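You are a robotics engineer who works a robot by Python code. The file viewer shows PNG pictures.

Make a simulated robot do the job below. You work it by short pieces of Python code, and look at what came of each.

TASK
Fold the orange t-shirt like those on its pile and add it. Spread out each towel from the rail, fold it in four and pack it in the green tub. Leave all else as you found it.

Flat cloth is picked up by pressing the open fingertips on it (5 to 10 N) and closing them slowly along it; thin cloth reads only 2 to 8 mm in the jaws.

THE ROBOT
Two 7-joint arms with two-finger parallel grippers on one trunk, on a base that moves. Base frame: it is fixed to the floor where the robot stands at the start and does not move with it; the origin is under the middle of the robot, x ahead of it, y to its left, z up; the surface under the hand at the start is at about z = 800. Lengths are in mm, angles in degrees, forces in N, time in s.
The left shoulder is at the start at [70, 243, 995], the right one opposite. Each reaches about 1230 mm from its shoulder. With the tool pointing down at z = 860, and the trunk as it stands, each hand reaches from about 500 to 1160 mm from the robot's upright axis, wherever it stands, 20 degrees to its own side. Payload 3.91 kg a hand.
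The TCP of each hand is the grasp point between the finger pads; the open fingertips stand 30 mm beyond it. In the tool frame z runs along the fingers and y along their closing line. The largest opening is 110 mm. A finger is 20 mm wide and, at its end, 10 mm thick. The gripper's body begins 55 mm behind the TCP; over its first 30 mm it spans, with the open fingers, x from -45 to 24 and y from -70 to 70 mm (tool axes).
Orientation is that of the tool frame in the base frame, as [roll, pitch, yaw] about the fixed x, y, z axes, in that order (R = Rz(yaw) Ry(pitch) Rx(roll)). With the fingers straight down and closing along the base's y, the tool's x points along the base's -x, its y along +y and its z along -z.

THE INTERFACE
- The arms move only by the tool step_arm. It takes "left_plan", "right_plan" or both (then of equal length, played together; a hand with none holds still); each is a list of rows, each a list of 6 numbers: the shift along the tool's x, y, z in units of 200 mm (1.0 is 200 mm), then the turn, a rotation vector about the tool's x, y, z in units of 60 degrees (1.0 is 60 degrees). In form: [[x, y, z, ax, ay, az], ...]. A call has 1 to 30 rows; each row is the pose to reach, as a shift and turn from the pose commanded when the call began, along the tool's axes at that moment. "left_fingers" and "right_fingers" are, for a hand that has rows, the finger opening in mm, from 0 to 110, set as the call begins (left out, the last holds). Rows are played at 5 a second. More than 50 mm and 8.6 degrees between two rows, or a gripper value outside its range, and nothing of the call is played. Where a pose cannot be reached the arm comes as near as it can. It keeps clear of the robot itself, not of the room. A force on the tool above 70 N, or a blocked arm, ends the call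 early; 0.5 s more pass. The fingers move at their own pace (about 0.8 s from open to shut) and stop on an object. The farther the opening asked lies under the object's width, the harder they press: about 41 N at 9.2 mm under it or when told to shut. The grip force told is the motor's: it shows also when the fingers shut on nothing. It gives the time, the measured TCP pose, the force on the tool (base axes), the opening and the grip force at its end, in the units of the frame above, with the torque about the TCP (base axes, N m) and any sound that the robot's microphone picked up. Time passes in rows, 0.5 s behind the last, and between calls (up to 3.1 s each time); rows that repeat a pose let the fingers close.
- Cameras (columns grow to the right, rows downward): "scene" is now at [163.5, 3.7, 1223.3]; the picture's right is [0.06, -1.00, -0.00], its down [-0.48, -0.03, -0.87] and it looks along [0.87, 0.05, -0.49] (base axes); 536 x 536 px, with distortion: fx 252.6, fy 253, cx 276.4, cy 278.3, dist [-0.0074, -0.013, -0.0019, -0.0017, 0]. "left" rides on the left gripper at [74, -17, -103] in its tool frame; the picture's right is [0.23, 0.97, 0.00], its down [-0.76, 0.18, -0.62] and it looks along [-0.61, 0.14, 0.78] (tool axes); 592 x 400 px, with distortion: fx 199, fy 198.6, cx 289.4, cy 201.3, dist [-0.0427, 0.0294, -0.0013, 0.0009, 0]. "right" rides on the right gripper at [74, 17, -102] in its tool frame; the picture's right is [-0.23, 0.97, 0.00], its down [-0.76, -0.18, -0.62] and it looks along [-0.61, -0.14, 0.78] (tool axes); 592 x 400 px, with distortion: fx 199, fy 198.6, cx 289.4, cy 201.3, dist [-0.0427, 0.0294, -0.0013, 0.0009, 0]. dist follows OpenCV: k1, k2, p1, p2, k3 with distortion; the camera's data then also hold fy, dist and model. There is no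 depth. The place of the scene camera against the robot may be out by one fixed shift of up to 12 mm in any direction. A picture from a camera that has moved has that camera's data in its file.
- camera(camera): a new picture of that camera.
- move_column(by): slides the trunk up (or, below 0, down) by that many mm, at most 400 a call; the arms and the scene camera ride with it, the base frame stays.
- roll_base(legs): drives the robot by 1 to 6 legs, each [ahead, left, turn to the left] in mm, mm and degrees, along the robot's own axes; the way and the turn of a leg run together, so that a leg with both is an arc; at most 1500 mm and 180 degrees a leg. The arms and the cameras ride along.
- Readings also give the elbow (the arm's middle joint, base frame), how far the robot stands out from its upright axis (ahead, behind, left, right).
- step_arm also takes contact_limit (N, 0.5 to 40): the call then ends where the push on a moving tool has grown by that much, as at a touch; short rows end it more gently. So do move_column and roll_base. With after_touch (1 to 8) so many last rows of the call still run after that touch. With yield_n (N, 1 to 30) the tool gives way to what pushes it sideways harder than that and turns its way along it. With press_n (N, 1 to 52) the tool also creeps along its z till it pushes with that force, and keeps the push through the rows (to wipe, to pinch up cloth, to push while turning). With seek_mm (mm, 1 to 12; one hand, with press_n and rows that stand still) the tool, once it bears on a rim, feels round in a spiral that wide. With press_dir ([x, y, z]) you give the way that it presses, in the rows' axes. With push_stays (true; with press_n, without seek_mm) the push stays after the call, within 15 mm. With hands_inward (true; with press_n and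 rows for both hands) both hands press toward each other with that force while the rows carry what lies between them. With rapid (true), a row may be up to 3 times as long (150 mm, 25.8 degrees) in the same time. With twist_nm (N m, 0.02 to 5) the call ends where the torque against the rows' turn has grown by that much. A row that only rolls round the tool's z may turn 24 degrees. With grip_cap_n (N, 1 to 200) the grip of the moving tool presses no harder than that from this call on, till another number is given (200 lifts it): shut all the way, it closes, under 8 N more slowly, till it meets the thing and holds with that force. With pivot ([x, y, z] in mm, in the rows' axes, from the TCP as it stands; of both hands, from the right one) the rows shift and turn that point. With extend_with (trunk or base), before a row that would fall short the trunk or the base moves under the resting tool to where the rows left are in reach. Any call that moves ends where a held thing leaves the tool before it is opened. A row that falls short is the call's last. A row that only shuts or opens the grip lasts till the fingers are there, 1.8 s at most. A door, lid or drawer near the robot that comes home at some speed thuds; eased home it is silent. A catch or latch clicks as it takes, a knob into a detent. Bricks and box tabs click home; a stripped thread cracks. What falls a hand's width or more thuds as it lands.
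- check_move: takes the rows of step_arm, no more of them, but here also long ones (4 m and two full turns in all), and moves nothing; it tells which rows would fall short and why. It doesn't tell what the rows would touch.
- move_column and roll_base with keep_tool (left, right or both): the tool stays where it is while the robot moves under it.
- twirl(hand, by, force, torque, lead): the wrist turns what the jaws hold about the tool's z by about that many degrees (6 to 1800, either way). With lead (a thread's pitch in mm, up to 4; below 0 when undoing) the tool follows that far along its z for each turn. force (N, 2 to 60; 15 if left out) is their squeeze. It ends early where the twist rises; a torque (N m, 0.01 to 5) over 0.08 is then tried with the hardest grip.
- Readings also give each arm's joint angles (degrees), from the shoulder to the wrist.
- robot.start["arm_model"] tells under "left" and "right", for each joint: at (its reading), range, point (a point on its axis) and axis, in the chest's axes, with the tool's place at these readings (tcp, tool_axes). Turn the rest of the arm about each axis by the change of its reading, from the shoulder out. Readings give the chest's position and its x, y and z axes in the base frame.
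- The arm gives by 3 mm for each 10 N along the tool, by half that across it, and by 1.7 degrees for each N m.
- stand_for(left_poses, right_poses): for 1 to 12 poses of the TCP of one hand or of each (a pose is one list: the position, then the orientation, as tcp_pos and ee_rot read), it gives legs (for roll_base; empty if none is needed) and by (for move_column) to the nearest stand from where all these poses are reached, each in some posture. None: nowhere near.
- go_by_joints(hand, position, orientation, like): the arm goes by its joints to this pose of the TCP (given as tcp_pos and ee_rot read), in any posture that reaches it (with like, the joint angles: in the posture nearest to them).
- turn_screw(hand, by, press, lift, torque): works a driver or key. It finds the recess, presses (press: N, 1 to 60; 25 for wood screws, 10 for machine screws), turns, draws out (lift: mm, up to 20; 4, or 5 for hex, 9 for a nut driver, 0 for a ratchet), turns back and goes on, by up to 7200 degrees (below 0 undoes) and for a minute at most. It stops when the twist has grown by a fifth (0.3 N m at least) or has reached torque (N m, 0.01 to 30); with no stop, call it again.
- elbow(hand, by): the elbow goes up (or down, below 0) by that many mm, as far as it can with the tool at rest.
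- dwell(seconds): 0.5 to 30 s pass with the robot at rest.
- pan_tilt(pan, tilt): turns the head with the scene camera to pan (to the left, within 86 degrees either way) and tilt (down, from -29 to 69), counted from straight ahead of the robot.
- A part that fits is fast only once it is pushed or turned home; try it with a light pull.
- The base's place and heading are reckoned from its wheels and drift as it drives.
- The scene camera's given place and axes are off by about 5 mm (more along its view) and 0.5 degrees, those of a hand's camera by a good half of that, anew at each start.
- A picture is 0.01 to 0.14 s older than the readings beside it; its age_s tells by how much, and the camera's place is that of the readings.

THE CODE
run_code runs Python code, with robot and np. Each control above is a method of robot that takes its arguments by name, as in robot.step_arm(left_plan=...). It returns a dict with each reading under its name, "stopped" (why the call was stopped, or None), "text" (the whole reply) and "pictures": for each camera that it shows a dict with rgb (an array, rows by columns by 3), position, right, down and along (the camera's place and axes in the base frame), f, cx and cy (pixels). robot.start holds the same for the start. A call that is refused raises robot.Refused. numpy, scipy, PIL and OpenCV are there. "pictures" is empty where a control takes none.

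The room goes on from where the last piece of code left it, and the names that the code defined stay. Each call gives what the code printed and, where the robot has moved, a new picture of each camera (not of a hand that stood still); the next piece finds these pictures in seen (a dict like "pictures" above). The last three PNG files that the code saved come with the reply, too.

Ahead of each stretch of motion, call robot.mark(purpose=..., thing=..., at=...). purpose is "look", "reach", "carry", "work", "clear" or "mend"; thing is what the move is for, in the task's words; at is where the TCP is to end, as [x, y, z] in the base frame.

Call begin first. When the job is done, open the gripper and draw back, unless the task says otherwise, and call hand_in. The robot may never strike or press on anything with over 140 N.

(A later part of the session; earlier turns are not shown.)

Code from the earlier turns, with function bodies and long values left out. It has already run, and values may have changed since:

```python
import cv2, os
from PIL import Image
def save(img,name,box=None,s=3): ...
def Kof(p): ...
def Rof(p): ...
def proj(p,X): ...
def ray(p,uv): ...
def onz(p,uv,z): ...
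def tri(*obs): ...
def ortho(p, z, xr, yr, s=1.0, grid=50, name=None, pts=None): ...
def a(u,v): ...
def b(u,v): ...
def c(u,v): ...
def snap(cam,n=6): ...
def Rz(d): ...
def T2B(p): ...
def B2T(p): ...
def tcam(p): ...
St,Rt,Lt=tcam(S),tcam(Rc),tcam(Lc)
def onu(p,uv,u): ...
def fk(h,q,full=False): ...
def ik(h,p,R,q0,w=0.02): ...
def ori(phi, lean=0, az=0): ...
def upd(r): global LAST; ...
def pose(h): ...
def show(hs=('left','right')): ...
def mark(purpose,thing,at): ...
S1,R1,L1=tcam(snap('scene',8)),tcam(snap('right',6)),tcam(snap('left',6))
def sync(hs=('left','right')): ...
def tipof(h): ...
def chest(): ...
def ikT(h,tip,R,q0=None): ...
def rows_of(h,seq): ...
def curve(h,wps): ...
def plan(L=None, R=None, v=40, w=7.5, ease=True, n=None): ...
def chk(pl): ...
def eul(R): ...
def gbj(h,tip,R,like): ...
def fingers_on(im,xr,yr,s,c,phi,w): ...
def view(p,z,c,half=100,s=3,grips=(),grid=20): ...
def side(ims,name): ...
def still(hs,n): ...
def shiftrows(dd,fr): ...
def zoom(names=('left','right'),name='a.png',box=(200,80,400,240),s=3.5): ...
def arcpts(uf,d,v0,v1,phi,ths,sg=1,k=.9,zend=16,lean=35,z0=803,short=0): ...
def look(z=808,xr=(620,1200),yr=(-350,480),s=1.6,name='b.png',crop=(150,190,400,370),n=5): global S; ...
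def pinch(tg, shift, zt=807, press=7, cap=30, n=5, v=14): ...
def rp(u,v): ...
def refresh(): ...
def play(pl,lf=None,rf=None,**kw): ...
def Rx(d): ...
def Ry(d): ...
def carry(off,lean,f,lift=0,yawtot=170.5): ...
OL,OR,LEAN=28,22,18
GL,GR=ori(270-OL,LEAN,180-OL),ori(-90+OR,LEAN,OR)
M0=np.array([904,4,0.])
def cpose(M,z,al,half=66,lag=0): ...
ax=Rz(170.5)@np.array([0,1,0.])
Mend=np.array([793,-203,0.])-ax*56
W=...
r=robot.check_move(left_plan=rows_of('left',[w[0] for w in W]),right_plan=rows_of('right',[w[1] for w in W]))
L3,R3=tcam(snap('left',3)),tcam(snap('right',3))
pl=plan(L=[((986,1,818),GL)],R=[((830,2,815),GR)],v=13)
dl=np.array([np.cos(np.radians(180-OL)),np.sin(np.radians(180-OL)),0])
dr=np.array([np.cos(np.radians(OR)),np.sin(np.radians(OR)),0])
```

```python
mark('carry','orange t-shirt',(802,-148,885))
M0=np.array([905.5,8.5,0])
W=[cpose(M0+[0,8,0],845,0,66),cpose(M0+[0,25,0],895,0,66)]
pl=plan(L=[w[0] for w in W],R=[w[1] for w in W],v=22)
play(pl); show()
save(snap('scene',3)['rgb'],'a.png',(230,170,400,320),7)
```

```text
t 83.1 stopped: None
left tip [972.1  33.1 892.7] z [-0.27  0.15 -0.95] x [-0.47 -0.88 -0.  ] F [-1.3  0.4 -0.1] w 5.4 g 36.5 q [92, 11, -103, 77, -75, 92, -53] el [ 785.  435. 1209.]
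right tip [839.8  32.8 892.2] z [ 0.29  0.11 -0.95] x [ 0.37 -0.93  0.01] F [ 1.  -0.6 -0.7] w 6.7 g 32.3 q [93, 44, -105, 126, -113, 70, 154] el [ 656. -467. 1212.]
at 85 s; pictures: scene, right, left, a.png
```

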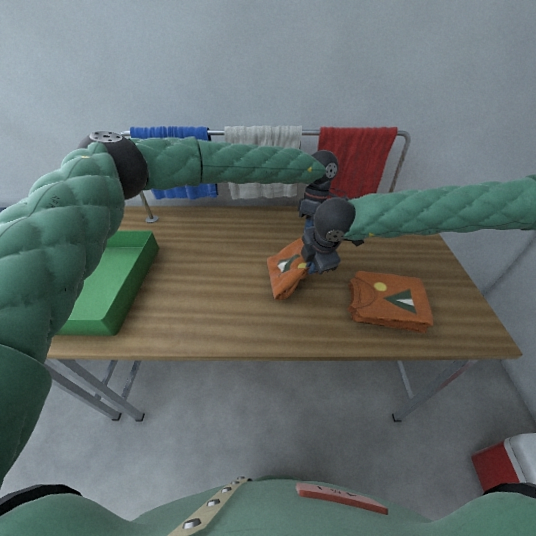

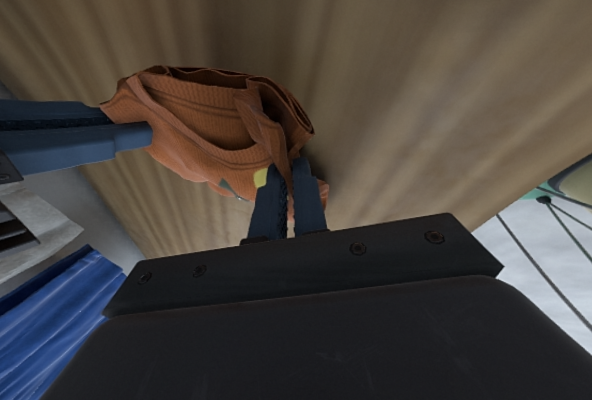

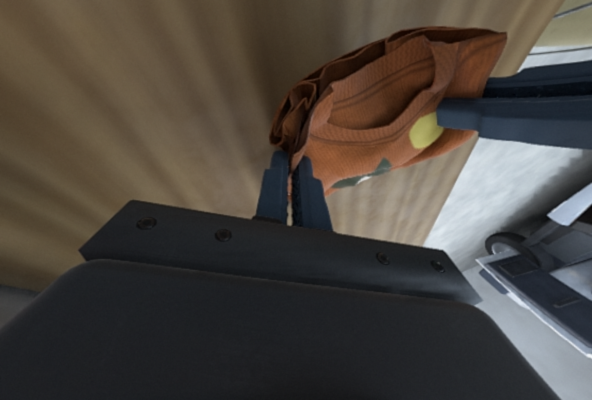

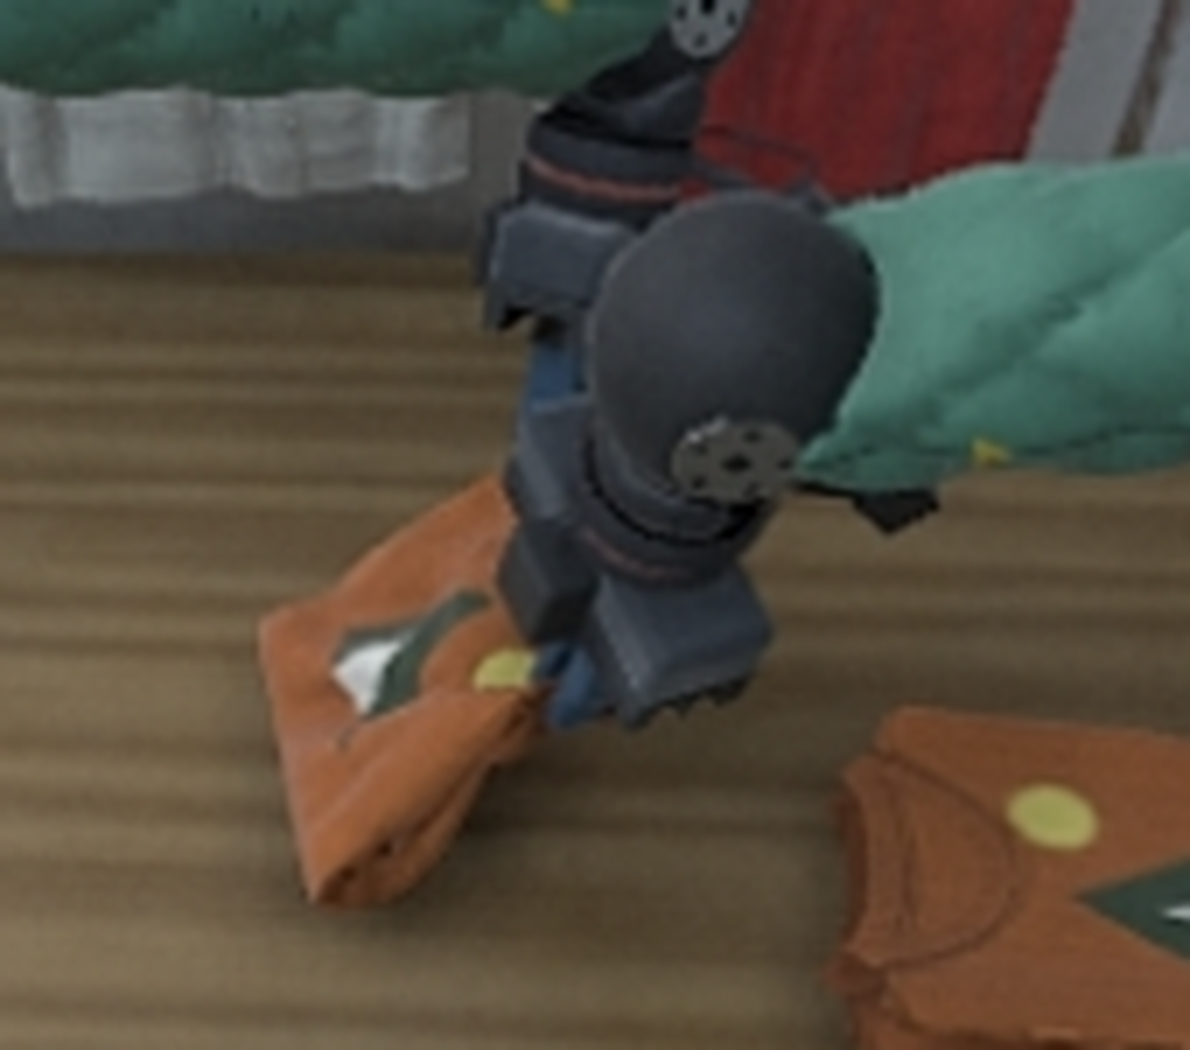

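```python
W=[cpose((903,30),975,8,66),cpose((890,-5),1012,35),cpose((865,-80),1022,78),cpose((828,-155),1022,125,lag=5),cpose(Mend+ax*60,1005,170.5,lag=12)]
pl=plan(L=[w[0] for w in W],R=[w[1] for w in W],v=28,w=7.5)
r=chk(pl)
if 'every row' in r['text']:
    play(pl); show()
    S=tcam(snap('scene',3)); save(S['rgb'],'a.png',(300,150,500,350),5)
```

```text
rows 27 every row is in reach
t 94.6 stopped: None
left tip [ 727.9 -197.  1001.8] z [ 0.2  -0.24 -0.95] x [0.76 0.65 0.  ] F [ 1.2 -0.1 -0.6] w 5.1 g 36.1 q [120, -4, -113, 109, -86, 49, 153] el [ 719.  297. 1460.]
right tip [ 857.2 -218.  1003.1] z [-0.3  -0.07 -0.95] x [-0.22  0.98 -0.01] F [-1.1  0.  -0.5] w 6.2 g 36.8 q [96, 58, -96, 108, -77, 103, -52] el [ 561. -552. 1233.]
at 96 s; pictures: scene, right, left, a.png
```

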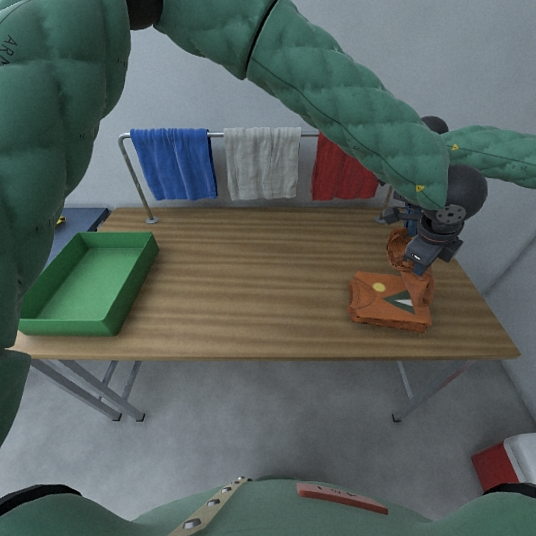

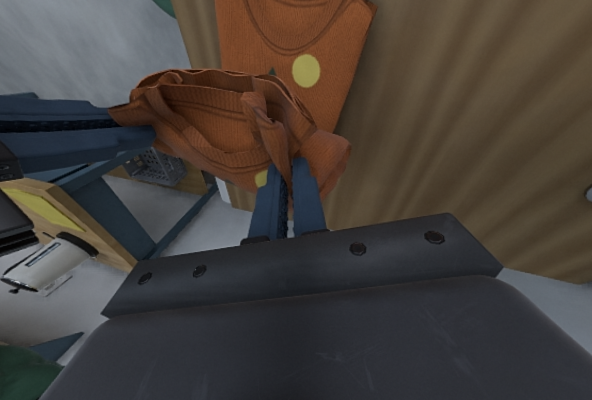

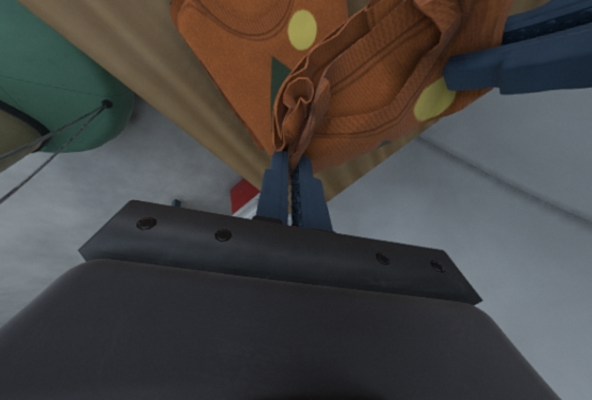

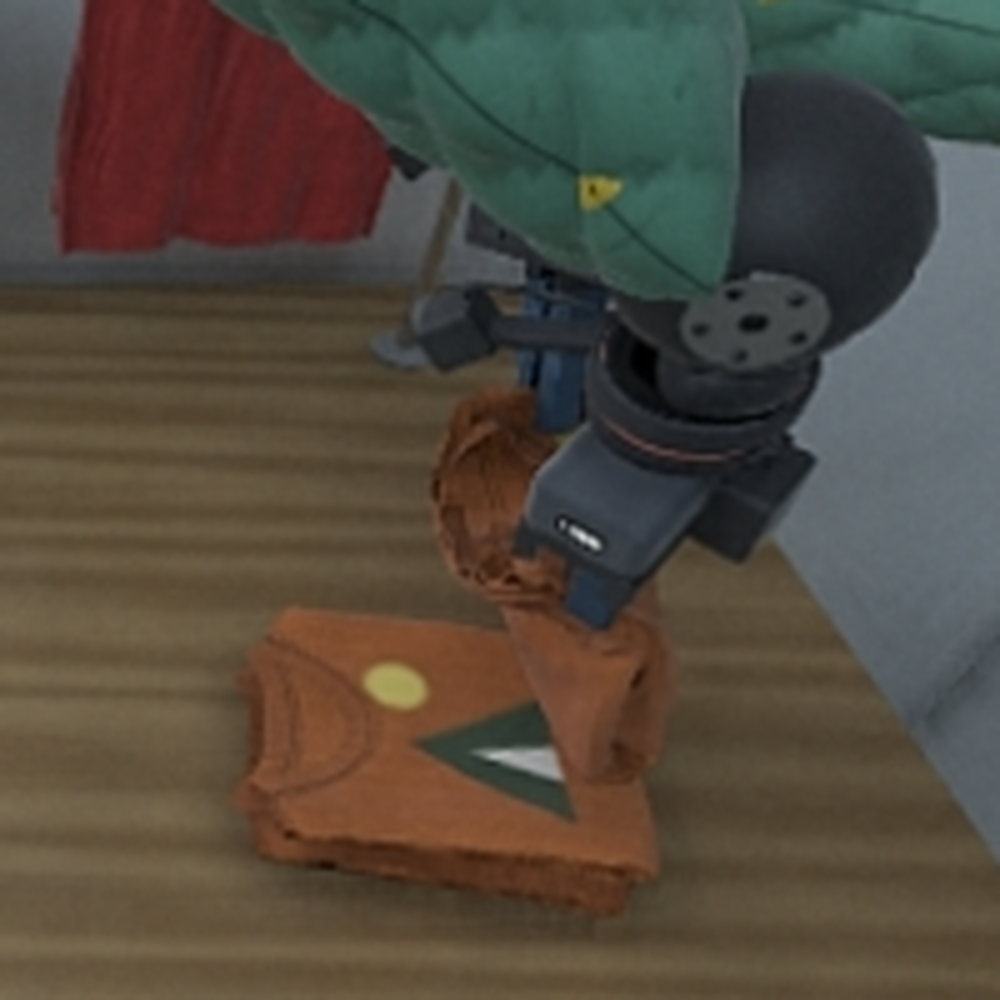

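```python
R3=tcam(seen['right'])
for z in (845,855,865,875): print(z,'near',onz(S,[(424,306),(431,299)],z).round().tolist(),'far',onz(R3,[(350,143),(340,175)],z).round().tolist())
save(R3['rgb'],'b.png',(100,0,420,240),4)
```

```text
845 near [[749.0, -286.0, 845.0], [773.0, -316.0, 845.0]] far [[896.0, -265.0, 845.0], [890.0, -323.0, 845.0]]
855 near [[741.0, -278.0, 855.0], [765.0, -308.0, 855.0]] far [[896.0, -261.0, 855.0], [890.0, -316.0, 855.0]]
865 near [[734.0, -271.0, 865.0], [757.0, -300.0, 865.0]] far [[896.0, -256.0, 865.0], [890.0, -309.0, 865.0]]
875 near [[726.0, -264.0, 875.0], [749.0, -292.0, 875.0]] far [[896.0, -251.0, 875.0], [891.0, -302.0, 875.0]]
at 96 s; pictures: b.png
```

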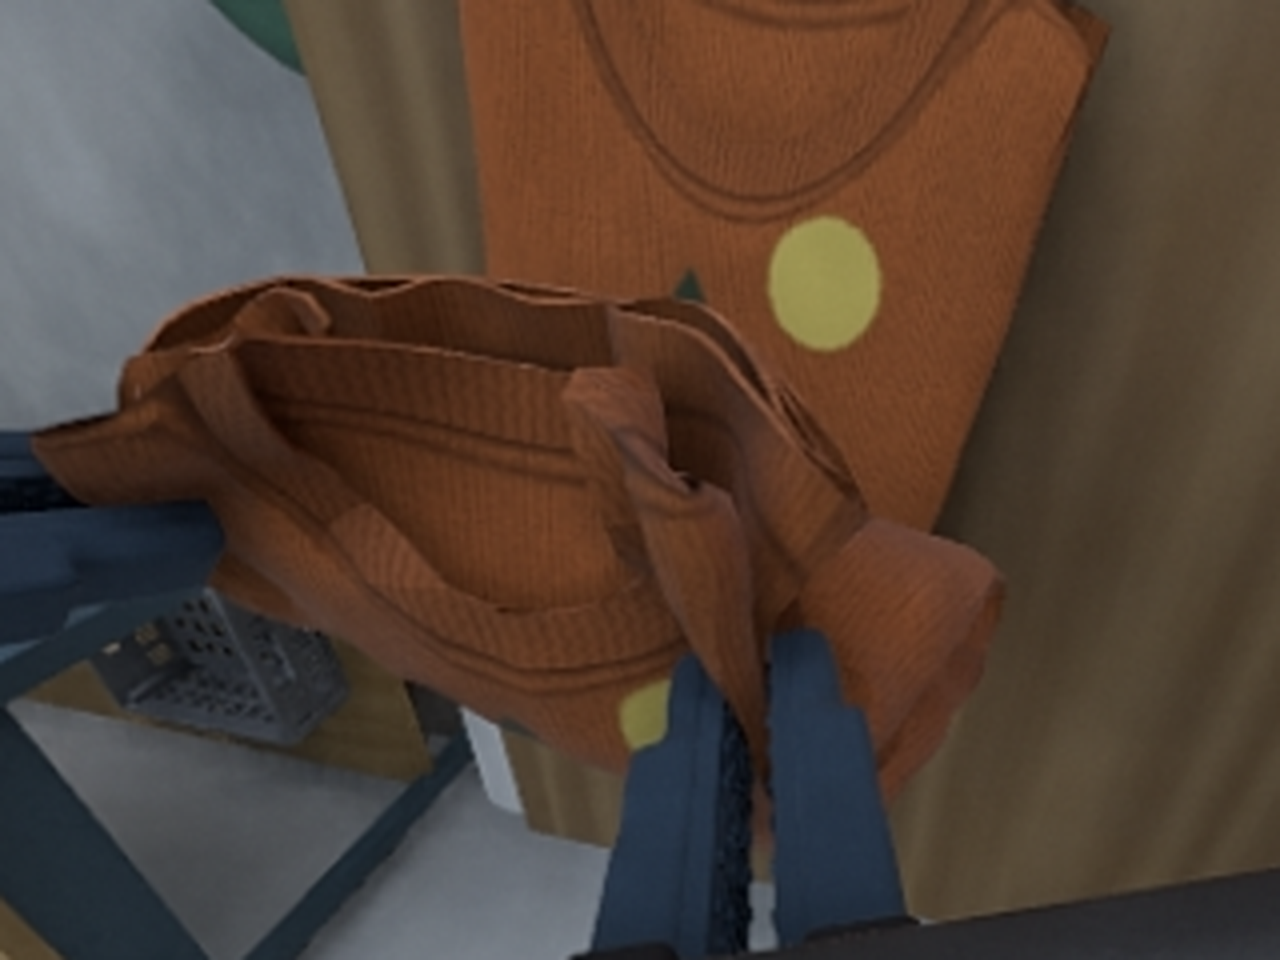

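```python
Fd=np.array([777,-297,0.]); nrm=np.array([-ax[1],ax[0],0])*1; print(nrm)
def lay(d,z,du,al,lag): return cpose(Fd-ax*d+np.array([du,0,0]),z,al,66,lag)
W=[lay(78,966,-16,167,9),lay(110,933,-14,167,9),lay(137,893,-8,167,9),lay(150,862,-4,167.5,10)]
pl=plan(L=[w[0] for w in W],R=[w[1] for w in W],v=18)
r=chk(pl)
if 'every row' in r['text']:
    play(pl); show()
    S=tcam(snap('scene',3)); save(S['rgb'],'a.png',(320,200,480,350),6)
    L3,R3=tcam(snap('left',2)),tcam(snap('right',2))
    side([view(L3,845,(790,-200),140,2.5),view(R3,845,(790,-200),140,2.5)],'b.png')
```

```text
[ 0.9862856  -0.16504761  0.        ]
rows 12 every row is in reach
t 102.8 stopped: None
left tip [ 733.9 -135.5  859.7] z [ 0.2  -0.24 -0.95] x [0.77 0.64 0.  ] F [ 0.9 -0.2  0.6] w 5.1 g 36.1 q [113, -4, -124, 113, -103, 42, 162] el [ 750.  304. 1391.]
right tip [ 861.7 -164.   859.9] z [-0.3  -0.06 -0.95] x [-0.16  0.99 -0.01] F [-1.1  0.2  0.8] w 6.2 g 36.6 q [87, 52, -99, 106, -84, 92, -46] el [ 600. -522. 1175.]
at 107 s; pictures: scene, right, left, a.png, b.png
```

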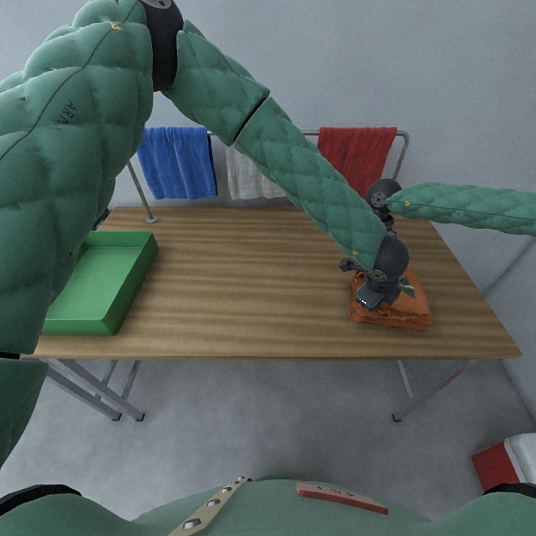

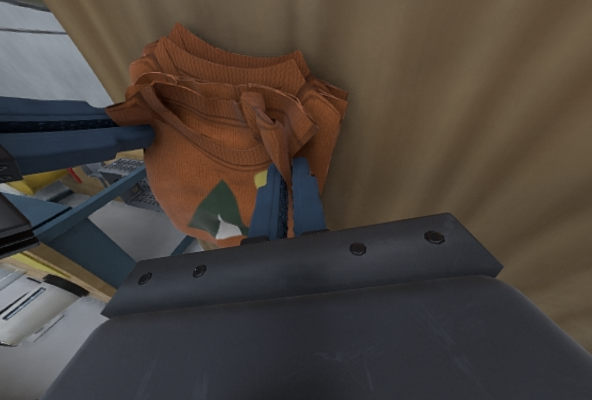

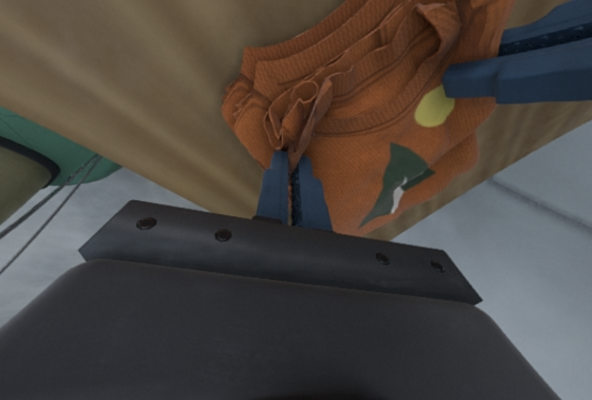

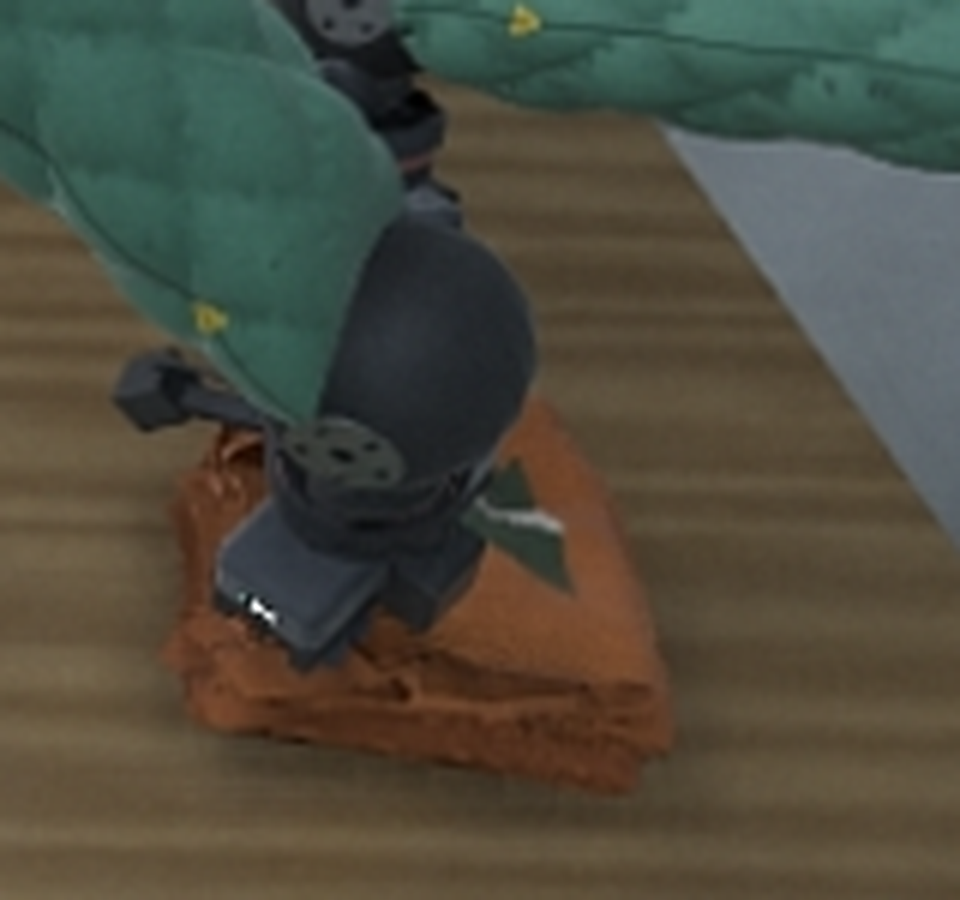

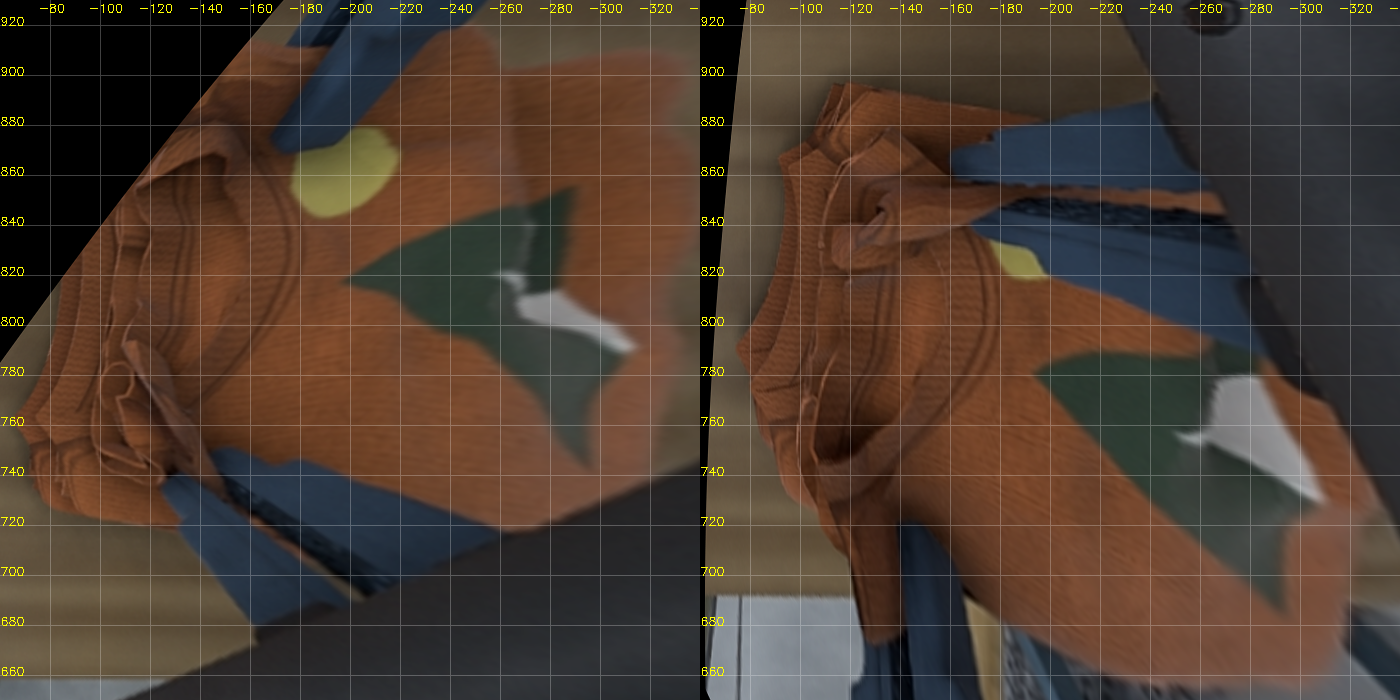

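```python
w=lay(156,846,-1,168,10)
play(plan(L=[w[0]],R=[w[1]],v=10,ease=False)); show()
mark('clear','orange t-shirt',(690,-60,980))
(pL,AL),(pR,AR)=tipof('left'),tipof('right')
up=np.array([0,0,1.])
pl=plan(L=[(pL-nrm*12+up*2,AL),(pL-nrm*38+up*4,AL),(pL-nrm*52+up*45,Rz(-8)@AL),((700,30,960),ori(370,8,-20))],
        R=[(pR+nrm*12+up*2,AR),(pR+nrm*38+up*4,AR),(pR+nrm*52+up*45,AR),((930,-170,960),ori(95,8,190))],v=[5,11,25,40])
pl['left']=[tipof('left')]+pl['left']; pl['right']=[tipof('right')]+pl['right']
chk(pl)
play(pl,lf=28,rf=28); show()
S=tcam(snap('scene',6)); save(S['rgb'],'a.png',(320,220,480,350),7)
R3=tcam(snap('right',3)); save(np.rot90(R3['rgb'],2),'b.png',(200,150,591,400),3.4)
```

```text
t 111.2 stopped: None
left tip [ 738.1 -130.1  844.7] z [ 0.2  -0.24 -0.95] x [0.77 0.64 0.  ] F [ 1.1 -0.2  1.1] w 5.1 g 35.6 q [109, -2, -123, 113, -105, 45, 161] el [ 763.  321. 1358.]
right tip [ 865.5 -157.5  844.9] z [-0.31 -0.06 -0.95] x [-0.17  0.99 -0.01] F [-1.2 -0.1  1.6] w 6.2 g 36.8 q [87, 51, -101, 105, -84, 91, -47] el [ 608. -514. 1173.]
rows 14 every row is in reach
t 115.3 stopped: None
left tip [700.6  29.  957.7] z [ 0.13 -0.05 -0.99] x [0.98 0.17 0.12] F [0.2 0.1 0.1] w 28.1 g 0.1 q [117, 15, -117, 127, -88, 59, 118] el [ 728.  473. 1428.]
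right tip [ 929.6 -170.9  958.2] z [-0.14 -0.03 -0.99] x [-0.09  1.   -0.02] F [ 0.2 -0.3 -0.6] w 28.2 g 0.1 q [93, 52, -96, 103, -84, 92, -44] el [ 602. -521. 1216.]
at 115 s; pictures: scene, right, left, a.png, b.png
```

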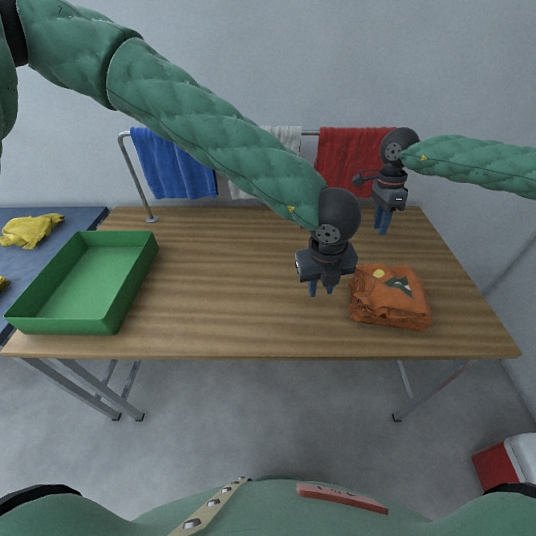

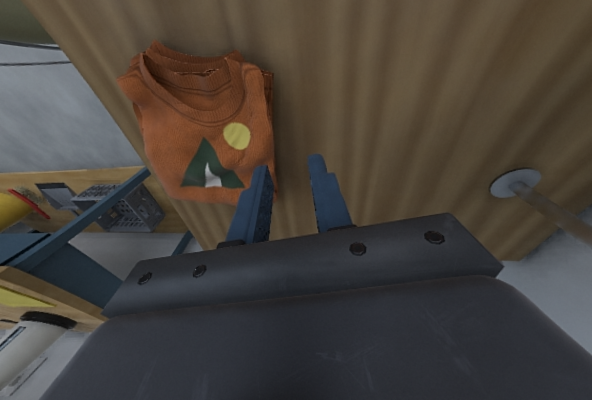

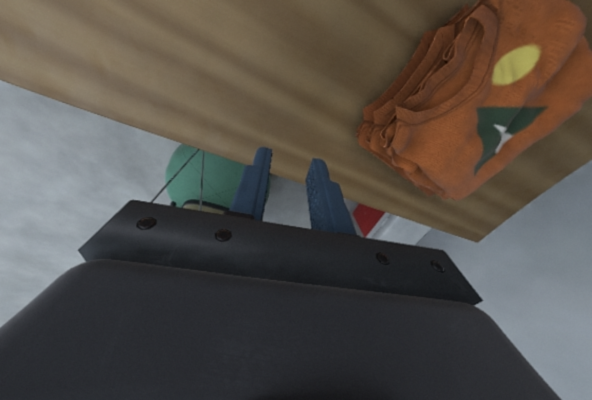

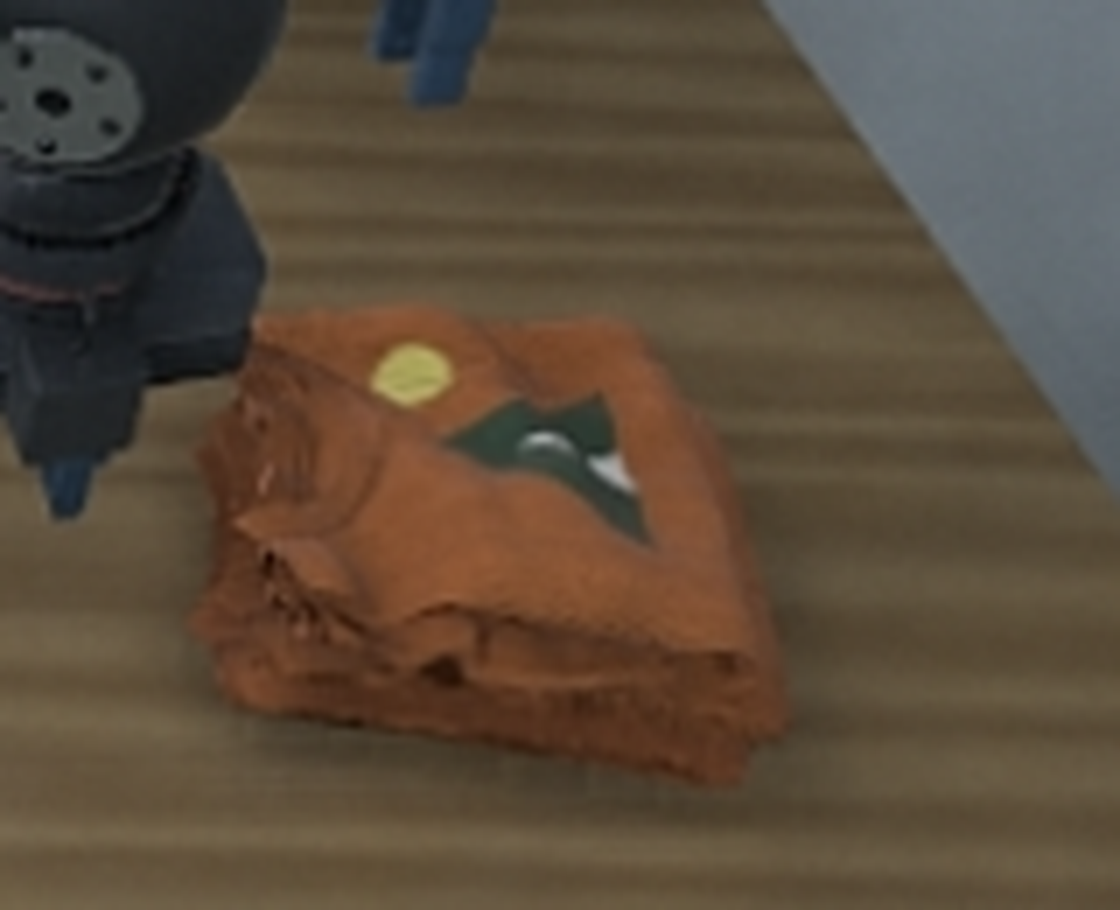

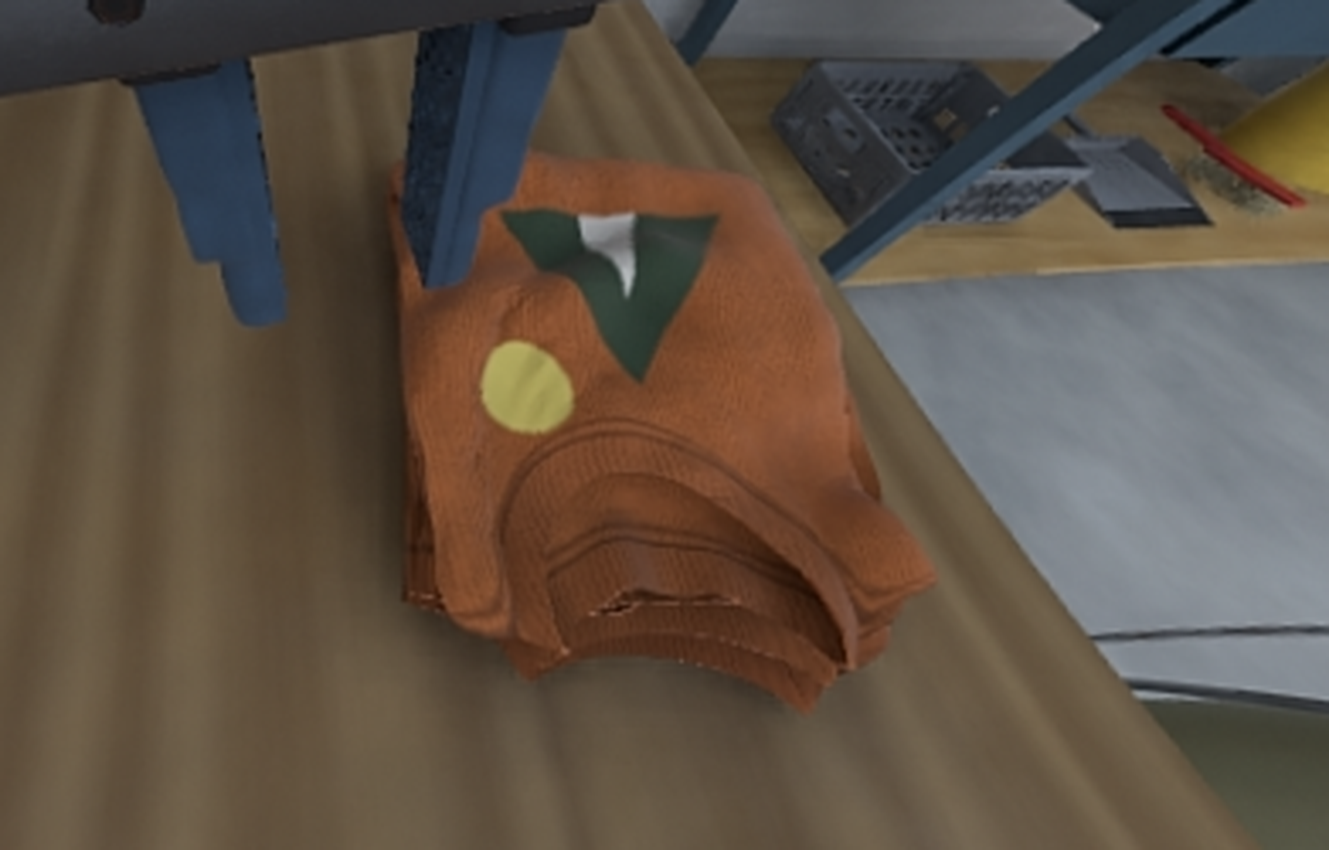

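```python
L3=tcam(snap('left',3))
def sa(u,v): return (320+u/7-.43,220+v/7-.43)
def rb(u,v): return (591-(200+u/3.4-.35),399-(150+v/3.4-.35))
print('sun',tri((S,sa(412,375)),(R3,rb(527,387)),(L3,(517,64))))
print('apex',tri((S,sa(440,443)),(R3,rb(641,383)),(L3,(477,108))))
print('base near',tri((S,sa(656,548)),(R3,rb(719,215)),(L3,(474,176))))
print('base far',tri((S,sa(600,393)),(R3,rb(501,212)),(L3,(548,107))))
print('shoulder near',tri((S,sa(272,548)),(R3,rb(935,580))))
save(L3['rgb'],'a.png',(340,0,592,220),5)
side([view(R3,860,(790,-200),140,2.5),view(S,860,(790,-200),140,2.5)],'b.png')
```

```text
sun (array([ 853.8, -175.1,  866.7]), [4.3, 2.5, 4.7])
apex (array([ 811.3, -172.5,  869.1]), [5.3, 3.0, 4.5])
base near (array([ 748.2, -235.8,  878.3]), [3.1, 2.3, 3.7])
base far (array([ 840.4, -250.8,  867.7]), [3.5, 2.5, 4.0])
shoulder near (array([750.2, -97. , 877.7]), [3.1, 3.1])
at 115 s; pictures: a.png, b.png
```

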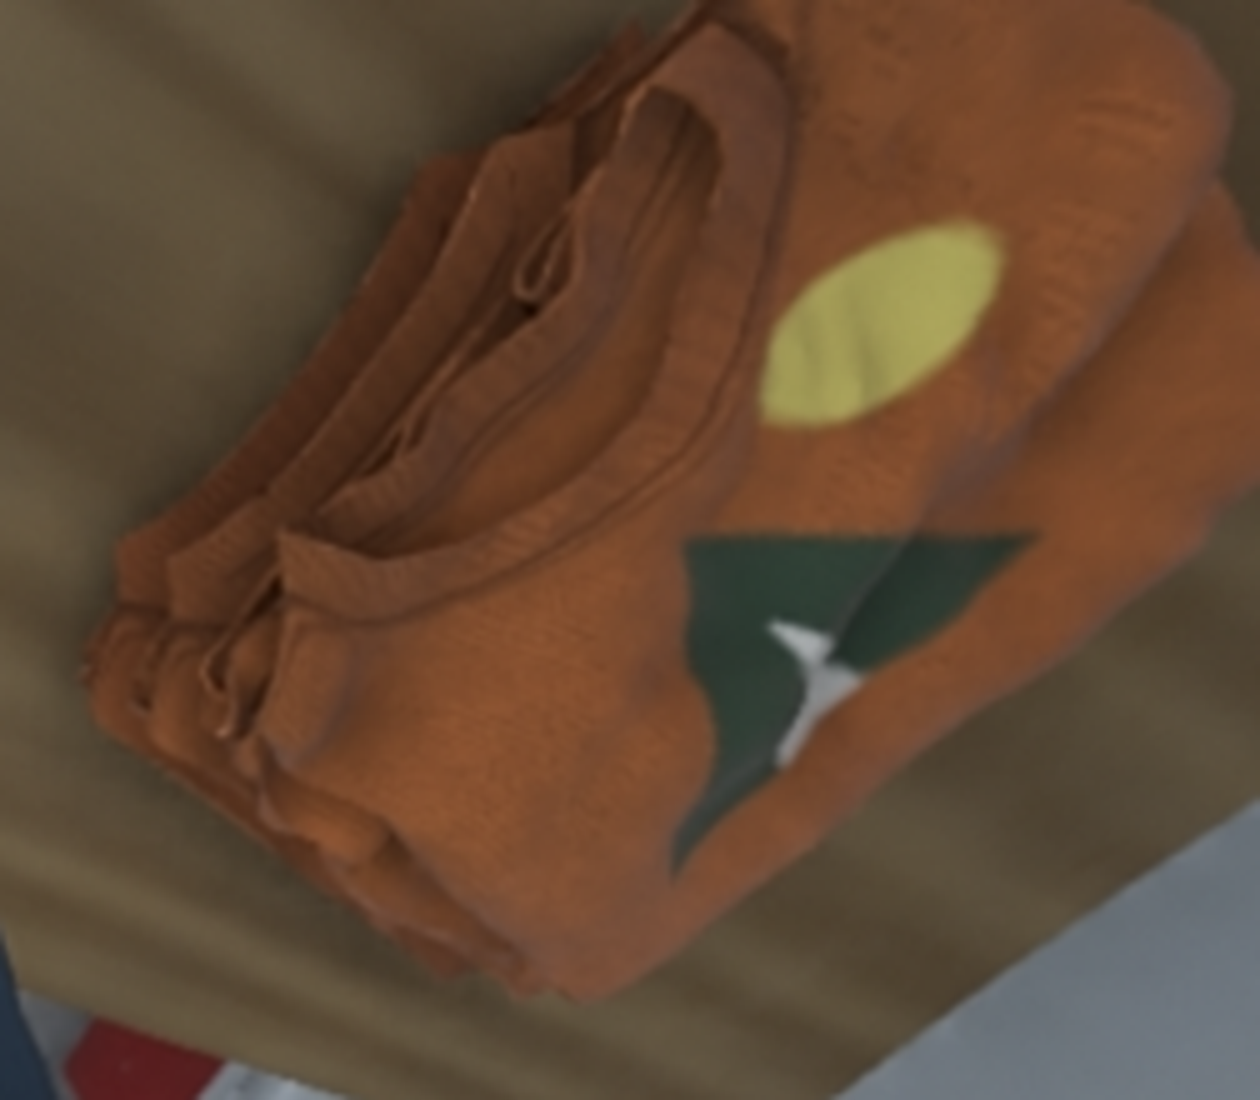

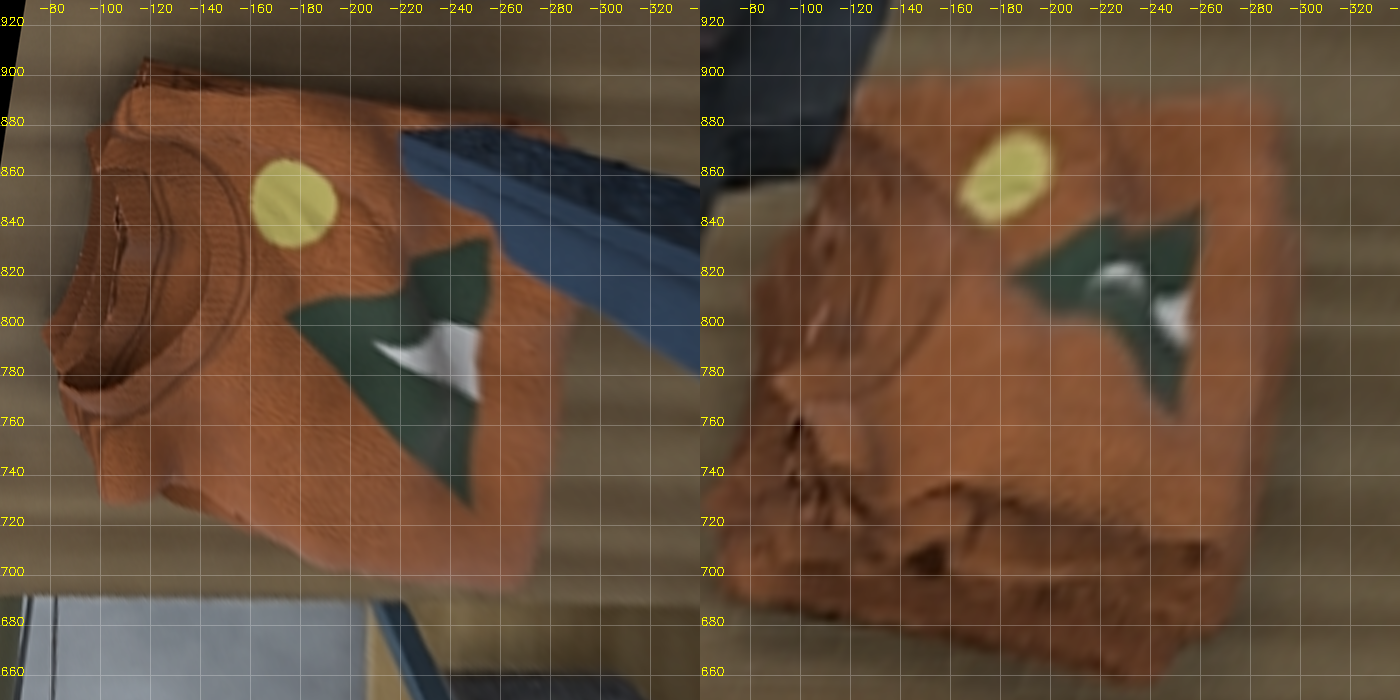

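```python
HL,HR=ori(260.5,30,260.5),ori(80.5,30,80.5)
mark('work','orange t-shirt',(812,-103,876))
pl=plan(L=[((770,-40,945),ori(315,18,280)),((812,-116,900),HL),((812,-117,852),HL)],R=[((860,-215,945),ori(85,15,85)),((798,-203,905),HR),((798,-203,885),HR)],v=[35,30,14])
r=chk(pl)
if 'every row' in r['text']:
    play(pl,lf=96,rf=76); show()
```

```text
rows 20 every row is in reach
t 119.8 stopped: None
left tip [ 813.2 -117.9  850.3] z [-0.08 -0.49 -0.87] x [-0.14 -0.86  0.5 ] F [0.5 0.5 0.1] w 96.2 g 0.1 q [93, 14, -110, 103, -85, 41, -14] el [ 781.  465. 1214.]
right tip [ 797.7 -203.7  883.5] z [ 0.08  0.49 -0.87] x [0.14 0.86 0.5 ] F [ 0.1 -0.4 -0.1] w 76.3 g 0.1 q [81, 77, -94, 122, -79, 56, -42] el [ 400. -633. 1172.]
at 120 s; pictures: scene, right, left
```

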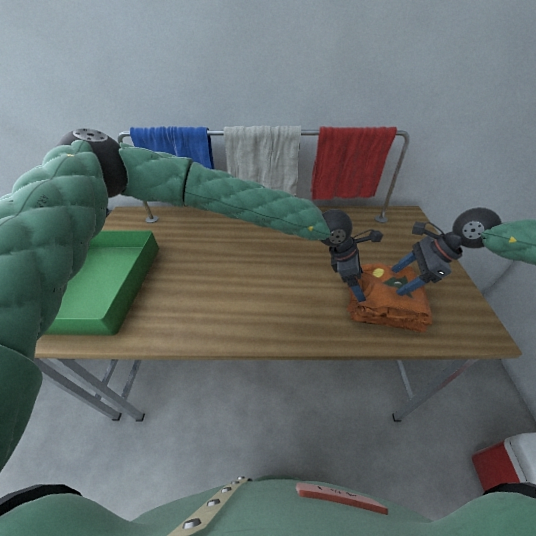

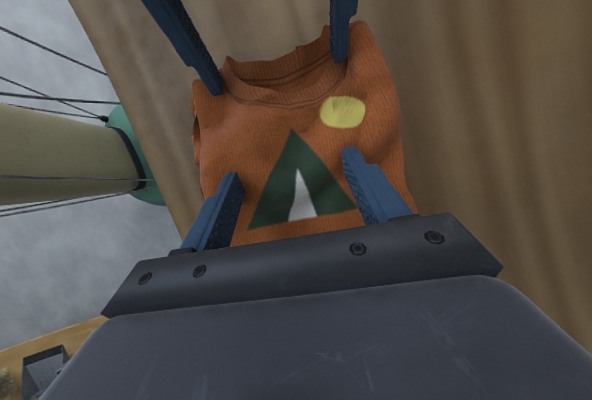

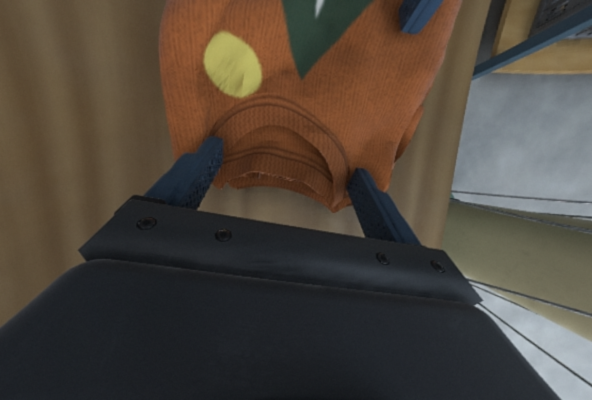

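```python
r=play(plan(L=[((812,-117,832),HL)],v=4,ease=False),contact_limit=4); show(('left',))
pl=plan(R=[((797,-206,857),HR),((792,-238,853),HR),((786,-272,849),HR),((783,-292,856),HR),((790,-290,905),HR)],v=[14,12,12,12,25])
play(pl); show()
S=tcam(snap('scene',4)); save(S['rgb'],'a.png',(320,220,480,350),7)
```

```text
STOPPED stopped in row 6 (left hand): the force on the tool changed by as much as was asked; the commanded pose now lies on the row's line, as far along as the tool got
t 121.7 stopped: stopped in row 6 (left hand): the force on the tool changed by as much as was asked; the commanded pose now lies on the row's line, as far along as the tool got
left tip [ 812.9 -117.2  834.5] z [-0.08 -0.49 -0.87] x [-0.14 -0.86  0.5 ] F [0.4 0.6 2.9] w 96.2 g 0.0 q [92, 14, -110, 103, -86, 41, -14] el [ 781.  464. 1204.]
t 124.7 stopped: None
left tip [ 812.8 -117.2  834.4] z [-0.08 -0.49 -0.87] x [-0.14 -0.86  0.5 ] F [0.5 0.9 2.4] w 96.2 g 0.1 q [92, 14, -110, 103, -86, 41, -14] el [ 781.  464. 1203.]
right tip [ 788.9 -290.4  903.7] z [ 0.08  0.49 -0.87] x [0.14 0.86 0.5 ] F [ 0.  -0.4 -0.5] w 76.3 g 0.0 q [79, 84, -90, 119, -73, 61, -53] el [ 338. -648. 1181.]
at 126 s; pictures: scene, right, left, a.png
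```

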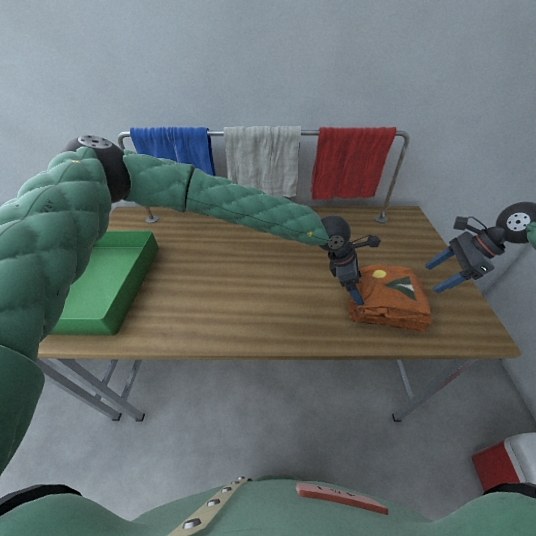

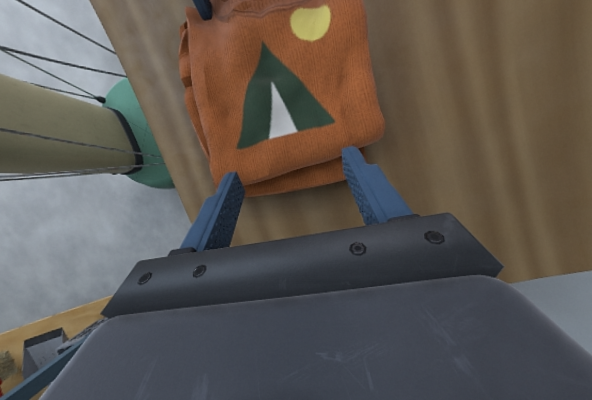

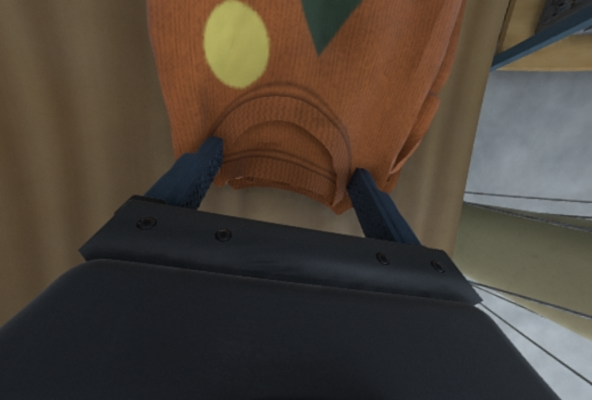

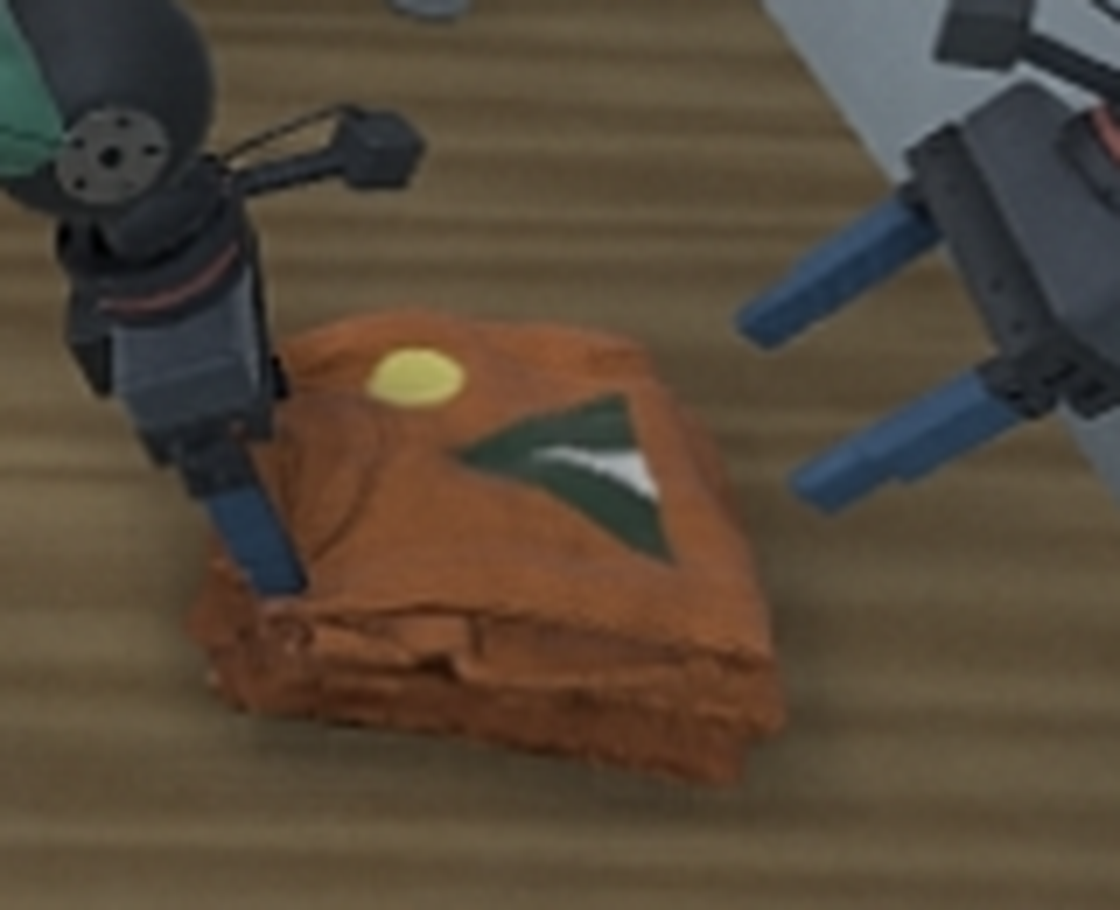

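```python
def front(p,u,vr,zr,s=2,grid=50):
    vs=np.arange(vr[1],vr[0],-1/s); zs=np.arange(zr[1],zr[0],-1/s)
    ZZ,VV=np.meshgrid(zs,vs,indexing='ij')
    uv=proj(p,np.stack([np.full(ZZ.size,u),VV.ravel(),ZZ.ravel()],1)).astype(np.float32)
    im=cv2.remap(np.ascontiguousarray(p['rgb']),uv[:,0].reshape(ZZ.shape),uv[:,1].reshape(ZZ.shape),cv2.INTER_CUBIC)
    ov=im.copy()
    for z in range(int(np.ceil(zr[0]/grid)*grid),int(zr[1]),grid): cv2.line(ov,(0,int((zr[1]-z)*s)),(im.shape[1],int((zr[1]-z)*s)),(255,255,255),1)
    for v in range(int(np.ceil(vr[0]/grid)*grid),int(vr[1]),grid): cv2.line(ov,(int((vr[1]-v)*s),0),(int((vr[1]-v)*s),im.shape[0]),(255,255,255),1)
    im=cv2.addWeighted(ov,.25,im,.75,0)
    for z in range(int(np.ceil(zr[0]/grid)*grid),int(zr[1]),grid): cv2.putText(im,str(z),(0,int((zr[1]-z)*s)),0,.4,(255,255,0),1)
    for v in range(int(np.ceil(vr[0]/grid)*grid),int(vr[1]),grid): cv2.putText(im,str(v),(int((vr[1]-v)*s)-12,12),0,.4,(255,255,0),1)
    return im
Image.fromarray(np.concatenate([front(p,1215,(-350,680),(850,1180),1.35) for p in (St,S1,R1)],0)).save('a.png')
```

```text
at 126 s; pictures: a.png
```

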